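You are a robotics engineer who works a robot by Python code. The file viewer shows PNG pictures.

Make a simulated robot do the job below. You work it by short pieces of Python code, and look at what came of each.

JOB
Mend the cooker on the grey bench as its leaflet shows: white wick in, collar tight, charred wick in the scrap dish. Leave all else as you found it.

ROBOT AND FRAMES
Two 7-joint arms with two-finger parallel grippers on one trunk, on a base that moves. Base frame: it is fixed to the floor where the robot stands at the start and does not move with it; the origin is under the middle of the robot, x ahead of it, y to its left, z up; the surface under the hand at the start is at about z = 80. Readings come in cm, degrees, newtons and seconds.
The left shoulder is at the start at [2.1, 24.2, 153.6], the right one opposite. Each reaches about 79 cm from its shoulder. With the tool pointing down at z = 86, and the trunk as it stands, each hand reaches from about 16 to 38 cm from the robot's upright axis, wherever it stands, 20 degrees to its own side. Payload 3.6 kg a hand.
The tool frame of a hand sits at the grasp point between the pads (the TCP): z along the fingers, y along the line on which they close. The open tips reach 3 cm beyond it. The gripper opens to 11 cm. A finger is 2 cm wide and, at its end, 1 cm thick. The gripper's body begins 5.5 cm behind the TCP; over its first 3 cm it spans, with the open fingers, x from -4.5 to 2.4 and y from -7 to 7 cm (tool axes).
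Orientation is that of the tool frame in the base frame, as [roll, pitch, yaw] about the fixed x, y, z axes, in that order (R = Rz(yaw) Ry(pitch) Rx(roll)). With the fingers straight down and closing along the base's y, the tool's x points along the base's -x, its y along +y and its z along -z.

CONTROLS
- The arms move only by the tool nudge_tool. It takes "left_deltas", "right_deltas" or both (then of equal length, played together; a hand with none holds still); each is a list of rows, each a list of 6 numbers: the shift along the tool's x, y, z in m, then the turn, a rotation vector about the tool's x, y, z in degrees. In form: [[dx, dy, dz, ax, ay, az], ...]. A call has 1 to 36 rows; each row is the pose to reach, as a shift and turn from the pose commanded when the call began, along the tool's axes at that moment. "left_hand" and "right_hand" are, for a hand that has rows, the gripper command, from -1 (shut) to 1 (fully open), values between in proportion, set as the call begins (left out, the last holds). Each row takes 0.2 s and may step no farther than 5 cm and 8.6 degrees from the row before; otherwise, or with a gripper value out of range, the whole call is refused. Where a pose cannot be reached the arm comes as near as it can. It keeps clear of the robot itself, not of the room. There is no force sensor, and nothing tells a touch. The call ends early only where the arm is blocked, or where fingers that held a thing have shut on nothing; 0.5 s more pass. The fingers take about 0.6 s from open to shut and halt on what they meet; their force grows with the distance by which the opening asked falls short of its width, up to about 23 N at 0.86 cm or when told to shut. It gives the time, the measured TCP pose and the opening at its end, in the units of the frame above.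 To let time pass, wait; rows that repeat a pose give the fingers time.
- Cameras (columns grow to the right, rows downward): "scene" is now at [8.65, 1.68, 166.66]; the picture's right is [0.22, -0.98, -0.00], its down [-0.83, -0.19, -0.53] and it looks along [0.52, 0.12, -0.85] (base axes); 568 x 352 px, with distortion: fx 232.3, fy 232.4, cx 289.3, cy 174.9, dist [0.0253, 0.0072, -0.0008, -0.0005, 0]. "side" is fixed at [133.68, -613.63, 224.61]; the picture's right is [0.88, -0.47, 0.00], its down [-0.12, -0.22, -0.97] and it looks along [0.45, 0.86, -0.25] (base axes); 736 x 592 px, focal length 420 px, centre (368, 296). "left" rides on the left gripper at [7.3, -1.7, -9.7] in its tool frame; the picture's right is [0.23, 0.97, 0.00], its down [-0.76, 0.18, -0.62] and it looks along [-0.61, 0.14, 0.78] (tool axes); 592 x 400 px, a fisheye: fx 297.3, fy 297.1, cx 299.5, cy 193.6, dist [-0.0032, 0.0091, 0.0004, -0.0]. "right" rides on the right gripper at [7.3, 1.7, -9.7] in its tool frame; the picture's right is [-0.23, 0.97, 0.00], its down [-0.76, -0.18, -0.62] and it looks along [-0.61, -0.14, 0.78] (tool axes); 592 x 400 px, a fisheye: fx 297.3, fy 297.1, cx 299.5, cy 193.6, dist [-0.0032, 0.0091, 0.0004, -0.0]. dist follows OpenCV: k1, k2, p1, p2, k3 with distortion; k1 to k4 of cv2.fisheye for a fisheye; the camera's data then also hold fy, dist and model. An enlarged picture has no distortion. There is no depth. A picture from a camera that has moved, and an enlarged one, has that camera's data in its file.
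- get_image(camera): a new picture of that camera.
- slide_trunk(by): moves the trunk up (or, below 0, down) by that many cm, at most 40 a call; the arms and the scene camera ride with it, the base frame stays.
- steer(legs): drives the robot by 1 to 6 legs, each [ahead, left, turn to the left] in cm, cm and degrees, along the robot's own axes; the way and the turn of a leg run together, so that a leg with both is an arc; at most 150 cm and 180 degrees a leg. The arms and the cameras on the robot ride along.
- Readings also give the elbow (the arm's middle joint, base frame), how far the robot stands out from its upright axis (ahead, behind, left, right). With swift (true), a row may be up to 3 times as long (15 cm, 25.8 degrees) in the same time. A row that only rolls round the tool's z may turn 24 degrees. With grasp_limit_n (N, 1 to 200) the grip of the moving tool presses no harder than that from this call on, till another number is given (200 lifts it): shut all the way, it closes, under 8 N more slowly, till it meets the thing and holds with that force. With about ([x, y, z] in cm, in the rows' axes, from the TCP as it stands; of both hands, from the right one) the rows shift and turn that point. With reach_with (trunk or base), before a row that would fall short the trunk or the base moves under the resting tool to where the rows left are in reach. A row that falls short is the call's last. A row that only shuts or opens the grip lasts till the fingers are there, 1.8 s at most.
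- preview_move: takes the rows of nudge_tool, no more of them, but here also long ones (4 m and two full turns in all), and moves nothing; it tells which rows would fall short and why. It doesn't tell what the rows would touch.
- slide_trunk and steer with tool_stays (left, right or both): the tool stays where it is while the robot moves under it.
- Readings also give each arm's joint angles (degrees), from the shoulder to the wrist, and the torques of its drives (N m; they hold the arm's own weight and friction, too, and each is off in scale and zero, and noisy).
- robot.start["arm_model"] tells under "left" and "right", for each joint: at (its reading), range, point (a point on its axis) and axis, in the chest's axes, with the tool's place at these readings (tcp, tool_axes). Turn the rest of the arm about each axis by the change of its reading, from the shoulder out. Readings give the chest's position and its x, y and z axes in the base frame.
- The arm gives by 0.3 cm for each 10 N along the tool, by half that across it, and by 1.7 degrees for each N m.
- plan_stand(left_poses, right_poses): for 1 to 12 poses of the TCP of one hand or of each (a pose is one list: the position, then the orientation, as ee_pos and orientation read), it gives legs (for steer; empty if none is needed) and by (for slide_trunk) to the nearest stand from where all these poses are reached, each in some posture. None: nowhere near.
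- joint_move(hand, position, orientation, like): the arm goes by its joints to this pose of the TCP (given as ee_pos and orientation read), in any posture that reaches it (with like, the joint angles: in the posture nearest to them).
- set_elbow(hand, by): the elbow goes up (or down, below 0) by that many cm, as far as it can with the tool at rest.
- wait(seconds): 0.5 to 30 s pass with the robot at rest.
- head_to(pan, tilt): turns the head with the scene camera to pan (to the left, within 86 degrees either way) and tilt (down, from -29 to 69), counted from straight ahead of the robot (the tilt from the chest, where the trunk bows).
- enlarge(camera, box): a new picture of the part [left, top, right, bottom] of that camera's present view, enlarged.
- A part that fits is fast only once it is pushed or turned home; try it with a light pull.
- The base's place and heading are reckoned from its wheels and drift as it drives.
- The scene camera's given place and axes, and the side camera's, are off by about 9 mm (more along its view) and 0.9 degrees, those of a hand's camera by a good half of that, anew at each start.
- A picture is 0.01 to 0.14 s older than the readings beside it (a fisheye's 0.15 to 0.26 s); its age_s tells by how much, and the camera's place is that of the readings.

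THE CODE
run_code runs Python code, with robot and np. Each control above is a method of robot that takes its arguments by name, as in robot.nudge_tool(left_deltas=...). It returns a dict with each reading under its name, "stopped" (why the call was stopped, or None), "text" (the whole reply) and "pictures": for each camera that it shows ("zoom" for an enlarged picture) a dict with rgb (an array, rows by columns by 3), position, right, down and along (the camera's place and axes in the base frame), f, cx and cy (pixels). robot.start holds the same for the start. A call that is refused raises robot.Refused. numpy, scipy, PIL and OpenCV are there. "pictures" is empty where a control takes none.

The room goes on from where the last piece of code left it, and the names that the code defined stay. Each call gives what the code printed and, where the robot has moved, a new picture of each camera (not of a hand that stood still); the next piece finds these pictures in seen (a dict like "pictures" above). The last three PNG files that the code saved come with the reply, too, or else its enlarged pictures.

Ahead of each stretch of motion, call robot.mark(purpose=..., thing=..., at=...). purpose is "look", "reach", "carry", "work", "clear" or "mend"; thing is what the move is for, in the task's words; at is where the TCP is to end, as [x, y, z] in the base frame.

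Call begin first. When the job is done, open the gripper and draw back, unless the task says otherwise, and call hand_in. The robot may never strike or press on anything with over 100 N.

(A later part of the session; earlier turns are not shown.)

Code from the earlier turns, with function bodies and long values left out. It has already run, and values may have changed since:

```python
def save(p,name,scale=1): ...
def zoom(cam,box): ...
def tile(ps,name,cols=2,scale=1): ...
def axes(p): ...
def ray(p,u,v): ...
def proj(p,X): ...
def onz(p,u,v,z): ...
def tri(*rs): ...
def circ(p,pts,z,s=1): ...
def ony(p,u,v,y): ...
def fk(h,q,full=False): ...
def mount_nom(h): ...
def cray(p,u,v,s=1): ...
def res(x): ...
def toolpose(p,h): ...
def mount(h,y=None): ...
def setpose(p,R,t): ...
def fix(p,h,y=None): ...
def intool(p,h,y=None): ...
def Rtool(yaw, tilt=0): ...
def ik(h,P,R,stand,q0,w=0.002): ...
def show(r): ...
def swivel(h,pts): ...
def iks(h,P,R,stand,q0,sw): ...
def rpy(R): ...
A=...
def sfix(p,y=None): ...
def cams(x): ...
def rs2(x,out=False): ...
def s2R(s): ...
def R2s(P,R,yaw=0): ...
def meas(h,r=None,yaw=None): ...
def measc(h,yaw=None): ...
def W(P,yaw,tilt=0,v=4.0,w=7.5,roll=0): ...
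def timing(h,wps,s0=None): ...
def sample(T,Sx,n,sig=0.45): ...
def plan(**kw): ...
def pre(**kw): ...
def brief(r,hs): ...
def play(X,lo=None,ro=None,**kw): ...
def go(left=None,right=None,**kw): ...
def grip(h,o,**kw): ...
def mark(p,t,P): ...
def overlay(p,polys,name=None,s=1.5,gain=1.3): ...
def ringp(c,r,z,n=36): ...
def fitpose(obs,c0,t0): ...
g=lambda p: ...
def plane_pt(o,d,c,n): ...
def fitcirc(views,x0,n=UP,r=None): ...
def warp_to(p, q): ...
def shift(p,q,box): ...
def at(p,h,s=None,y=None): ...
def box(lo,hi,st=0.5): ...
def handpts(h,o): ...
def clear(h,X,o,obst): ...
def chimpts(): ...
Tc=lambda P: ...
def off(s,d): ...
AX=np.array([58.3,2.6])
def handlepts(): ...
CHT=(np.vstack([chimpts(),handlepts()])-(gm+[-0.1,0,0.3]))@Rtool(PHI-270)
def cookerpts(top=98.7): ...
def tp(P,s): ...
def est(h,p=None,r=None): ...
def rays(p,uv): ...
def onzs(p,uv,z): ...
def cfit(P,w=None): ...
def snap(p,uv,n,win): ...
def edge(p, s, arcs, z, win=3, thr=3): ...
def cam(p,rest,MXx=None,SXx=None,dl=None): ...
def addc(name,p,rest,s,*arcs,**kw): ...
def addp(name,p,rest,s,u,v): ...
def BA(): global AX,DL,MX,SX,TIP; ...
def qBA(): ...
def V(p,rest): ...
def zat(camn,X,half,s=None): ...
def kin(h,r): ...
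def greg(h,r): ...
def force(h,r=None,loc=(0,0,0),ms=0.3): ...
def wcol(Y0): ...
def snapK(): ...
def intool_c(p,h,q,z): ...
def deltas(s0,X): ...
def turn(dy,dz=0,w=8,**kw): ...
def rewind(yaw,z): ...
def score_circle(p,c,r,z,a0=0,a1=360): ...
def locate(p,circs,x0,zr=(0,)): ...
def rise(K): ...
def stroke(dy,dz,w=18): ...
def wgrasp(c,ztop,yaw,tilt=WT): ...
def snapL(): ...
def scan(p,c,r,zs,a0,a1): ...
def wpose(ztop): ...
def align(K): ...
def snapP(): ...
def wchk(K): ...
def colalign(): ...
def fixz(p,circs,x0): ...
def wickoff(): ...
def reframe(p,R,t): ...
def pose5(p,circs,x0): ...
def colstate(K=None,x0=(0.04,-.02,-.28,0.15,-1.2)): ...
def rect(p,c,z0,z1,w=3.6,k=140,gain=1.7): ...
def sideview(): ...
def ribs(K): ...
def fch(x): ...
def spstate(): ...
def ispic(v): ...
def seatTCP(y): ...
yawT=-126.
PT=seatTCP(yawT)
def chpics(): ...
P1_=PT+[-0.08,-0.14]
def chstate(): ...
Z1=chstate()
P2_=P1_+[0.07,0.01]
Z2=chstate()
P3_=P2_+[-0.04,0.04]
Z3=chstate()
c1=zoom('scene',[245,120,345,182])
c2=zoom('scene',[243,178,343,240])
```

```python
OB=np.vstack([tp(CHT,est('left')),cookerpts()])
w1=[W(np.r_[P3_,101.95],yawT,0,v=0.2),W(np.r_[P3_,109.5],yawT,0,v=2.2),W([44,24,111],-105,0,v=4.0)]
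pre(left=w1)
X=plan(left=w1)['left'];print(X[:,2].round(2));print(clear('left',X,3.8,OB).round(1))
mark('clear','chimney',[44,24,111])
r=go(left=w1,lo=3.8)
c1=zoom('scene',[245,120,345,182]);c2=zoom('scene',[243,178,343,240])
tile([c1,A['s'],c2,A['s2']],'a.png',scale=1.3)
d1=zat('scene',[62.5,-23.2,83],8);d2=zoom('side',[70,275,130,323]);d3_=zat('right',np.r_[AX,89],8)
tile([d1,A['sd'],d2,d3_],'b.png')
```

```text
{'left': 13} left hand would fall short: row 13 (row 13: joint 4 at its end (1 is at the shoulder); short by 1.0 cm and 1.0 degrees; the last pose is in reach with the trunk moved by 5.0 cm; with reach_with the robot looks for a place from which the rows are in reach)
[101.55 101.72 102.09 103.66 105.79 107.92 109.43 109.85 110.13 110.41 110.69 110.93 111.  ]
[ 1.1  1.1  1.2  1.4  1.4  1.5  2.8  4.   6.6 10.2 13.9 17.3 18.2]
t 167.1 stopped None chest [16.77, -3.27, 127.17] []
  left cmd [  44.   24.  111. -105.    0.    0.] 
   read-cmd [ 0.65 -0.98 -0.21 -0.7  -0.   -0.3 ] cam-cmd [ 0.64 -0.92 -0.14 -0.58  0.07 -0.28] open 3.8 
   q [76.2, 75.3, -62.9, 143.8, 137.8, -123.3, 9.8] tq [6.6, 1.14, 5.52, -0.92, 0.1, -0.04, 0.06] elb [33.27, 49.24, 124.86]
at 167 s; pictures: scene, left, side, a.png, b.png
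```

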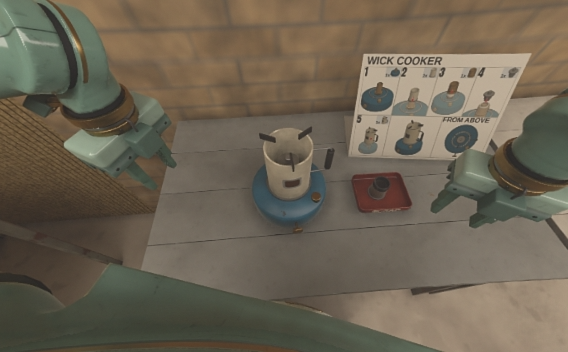

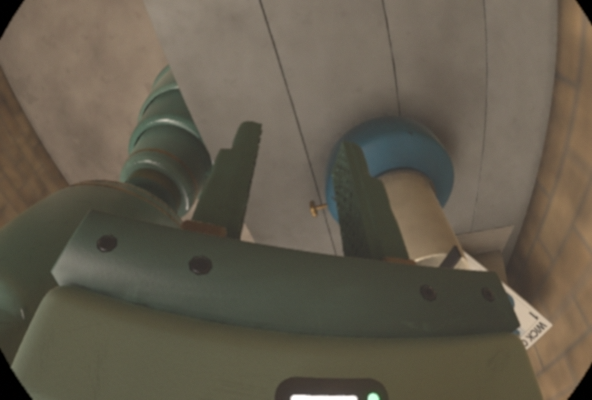

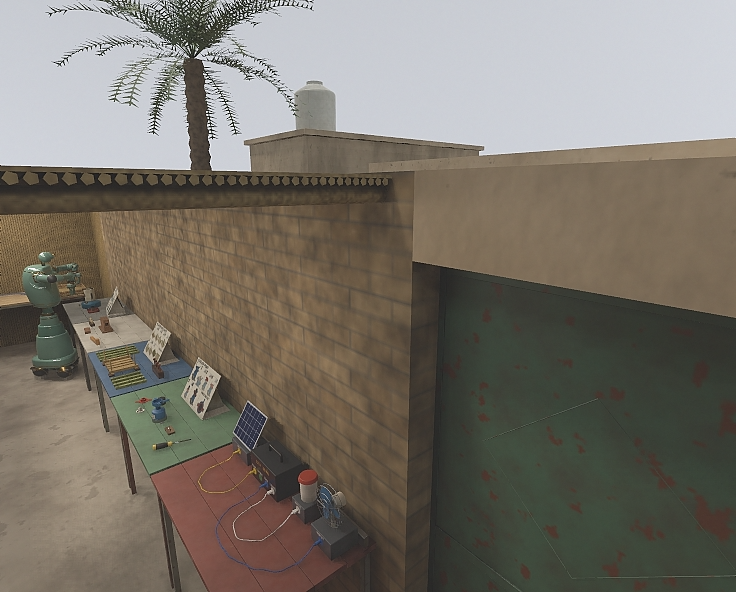

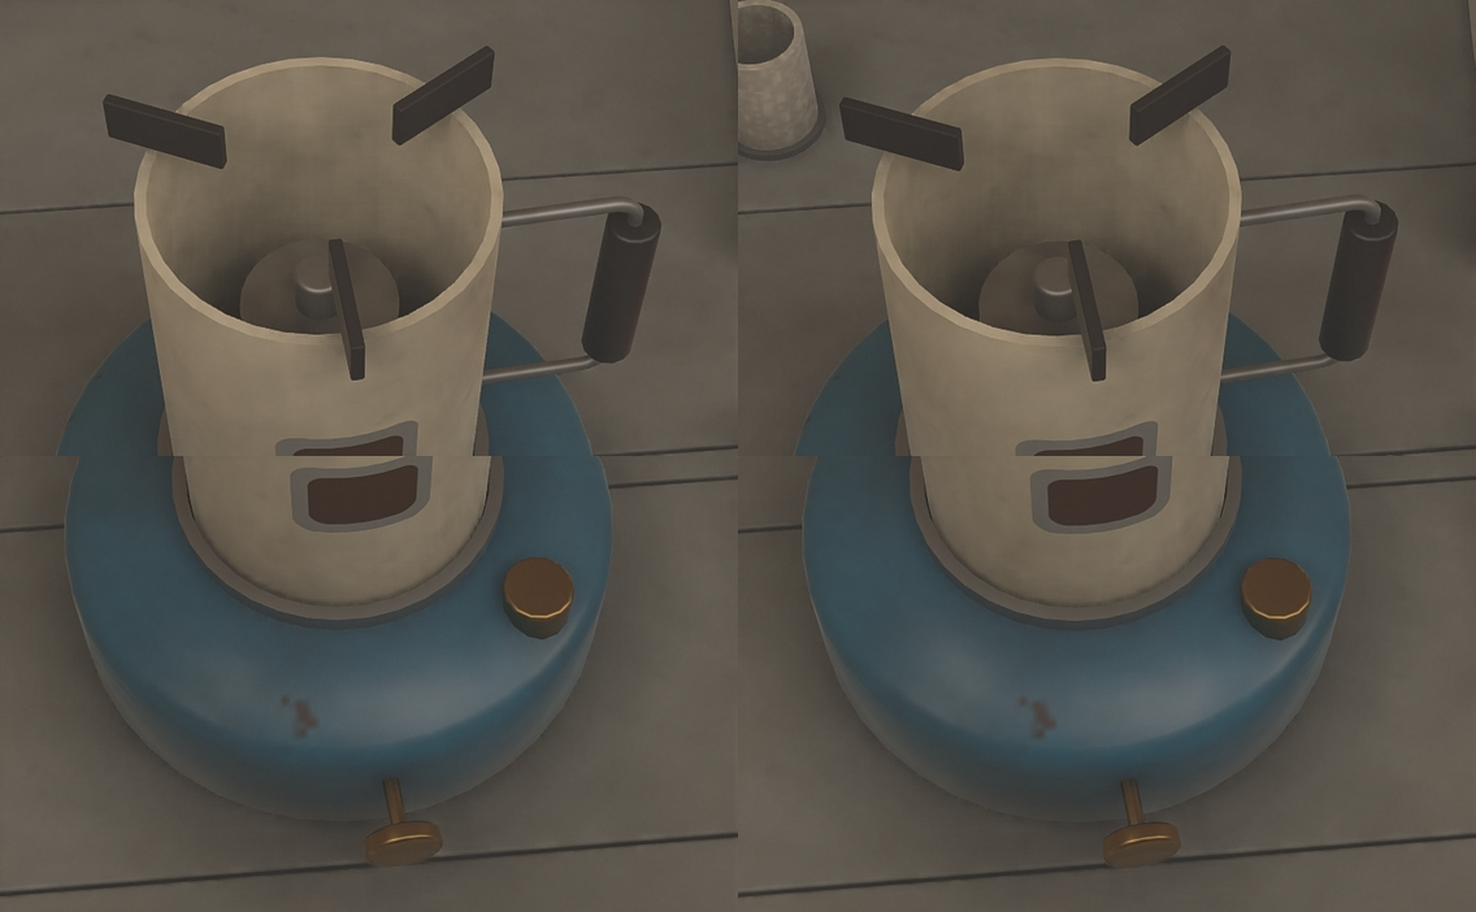

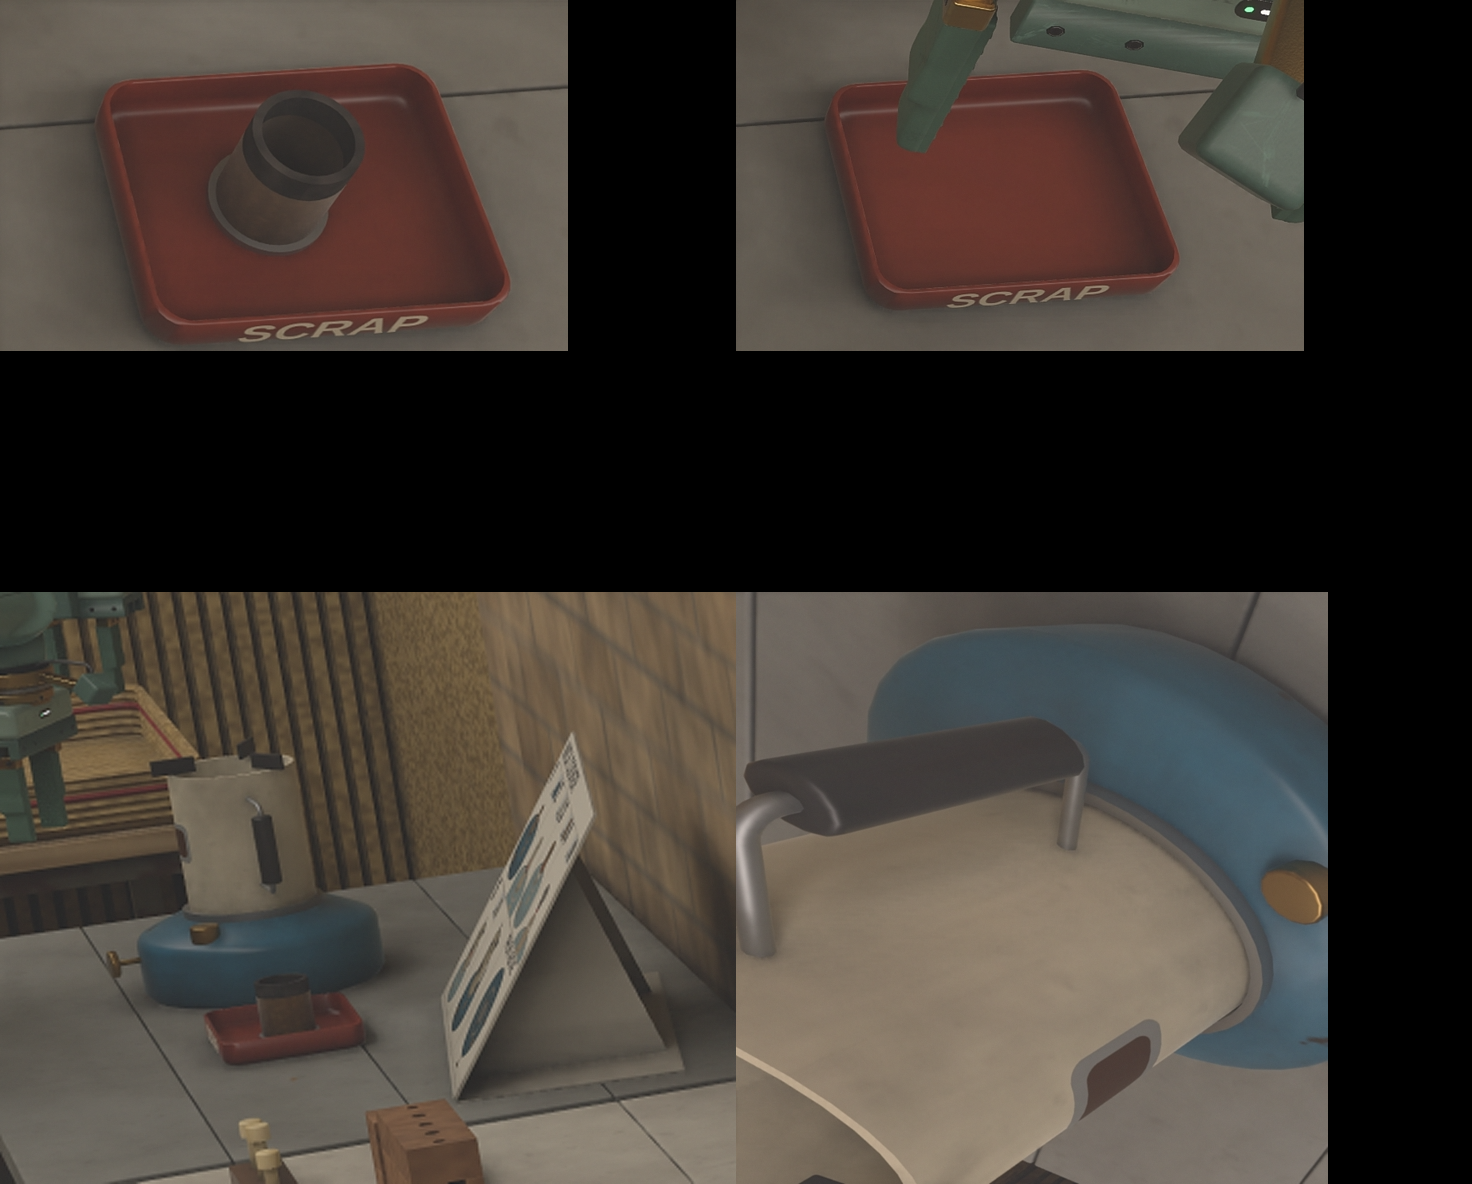

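Request:
hand_in()

```text
Handed in.
```

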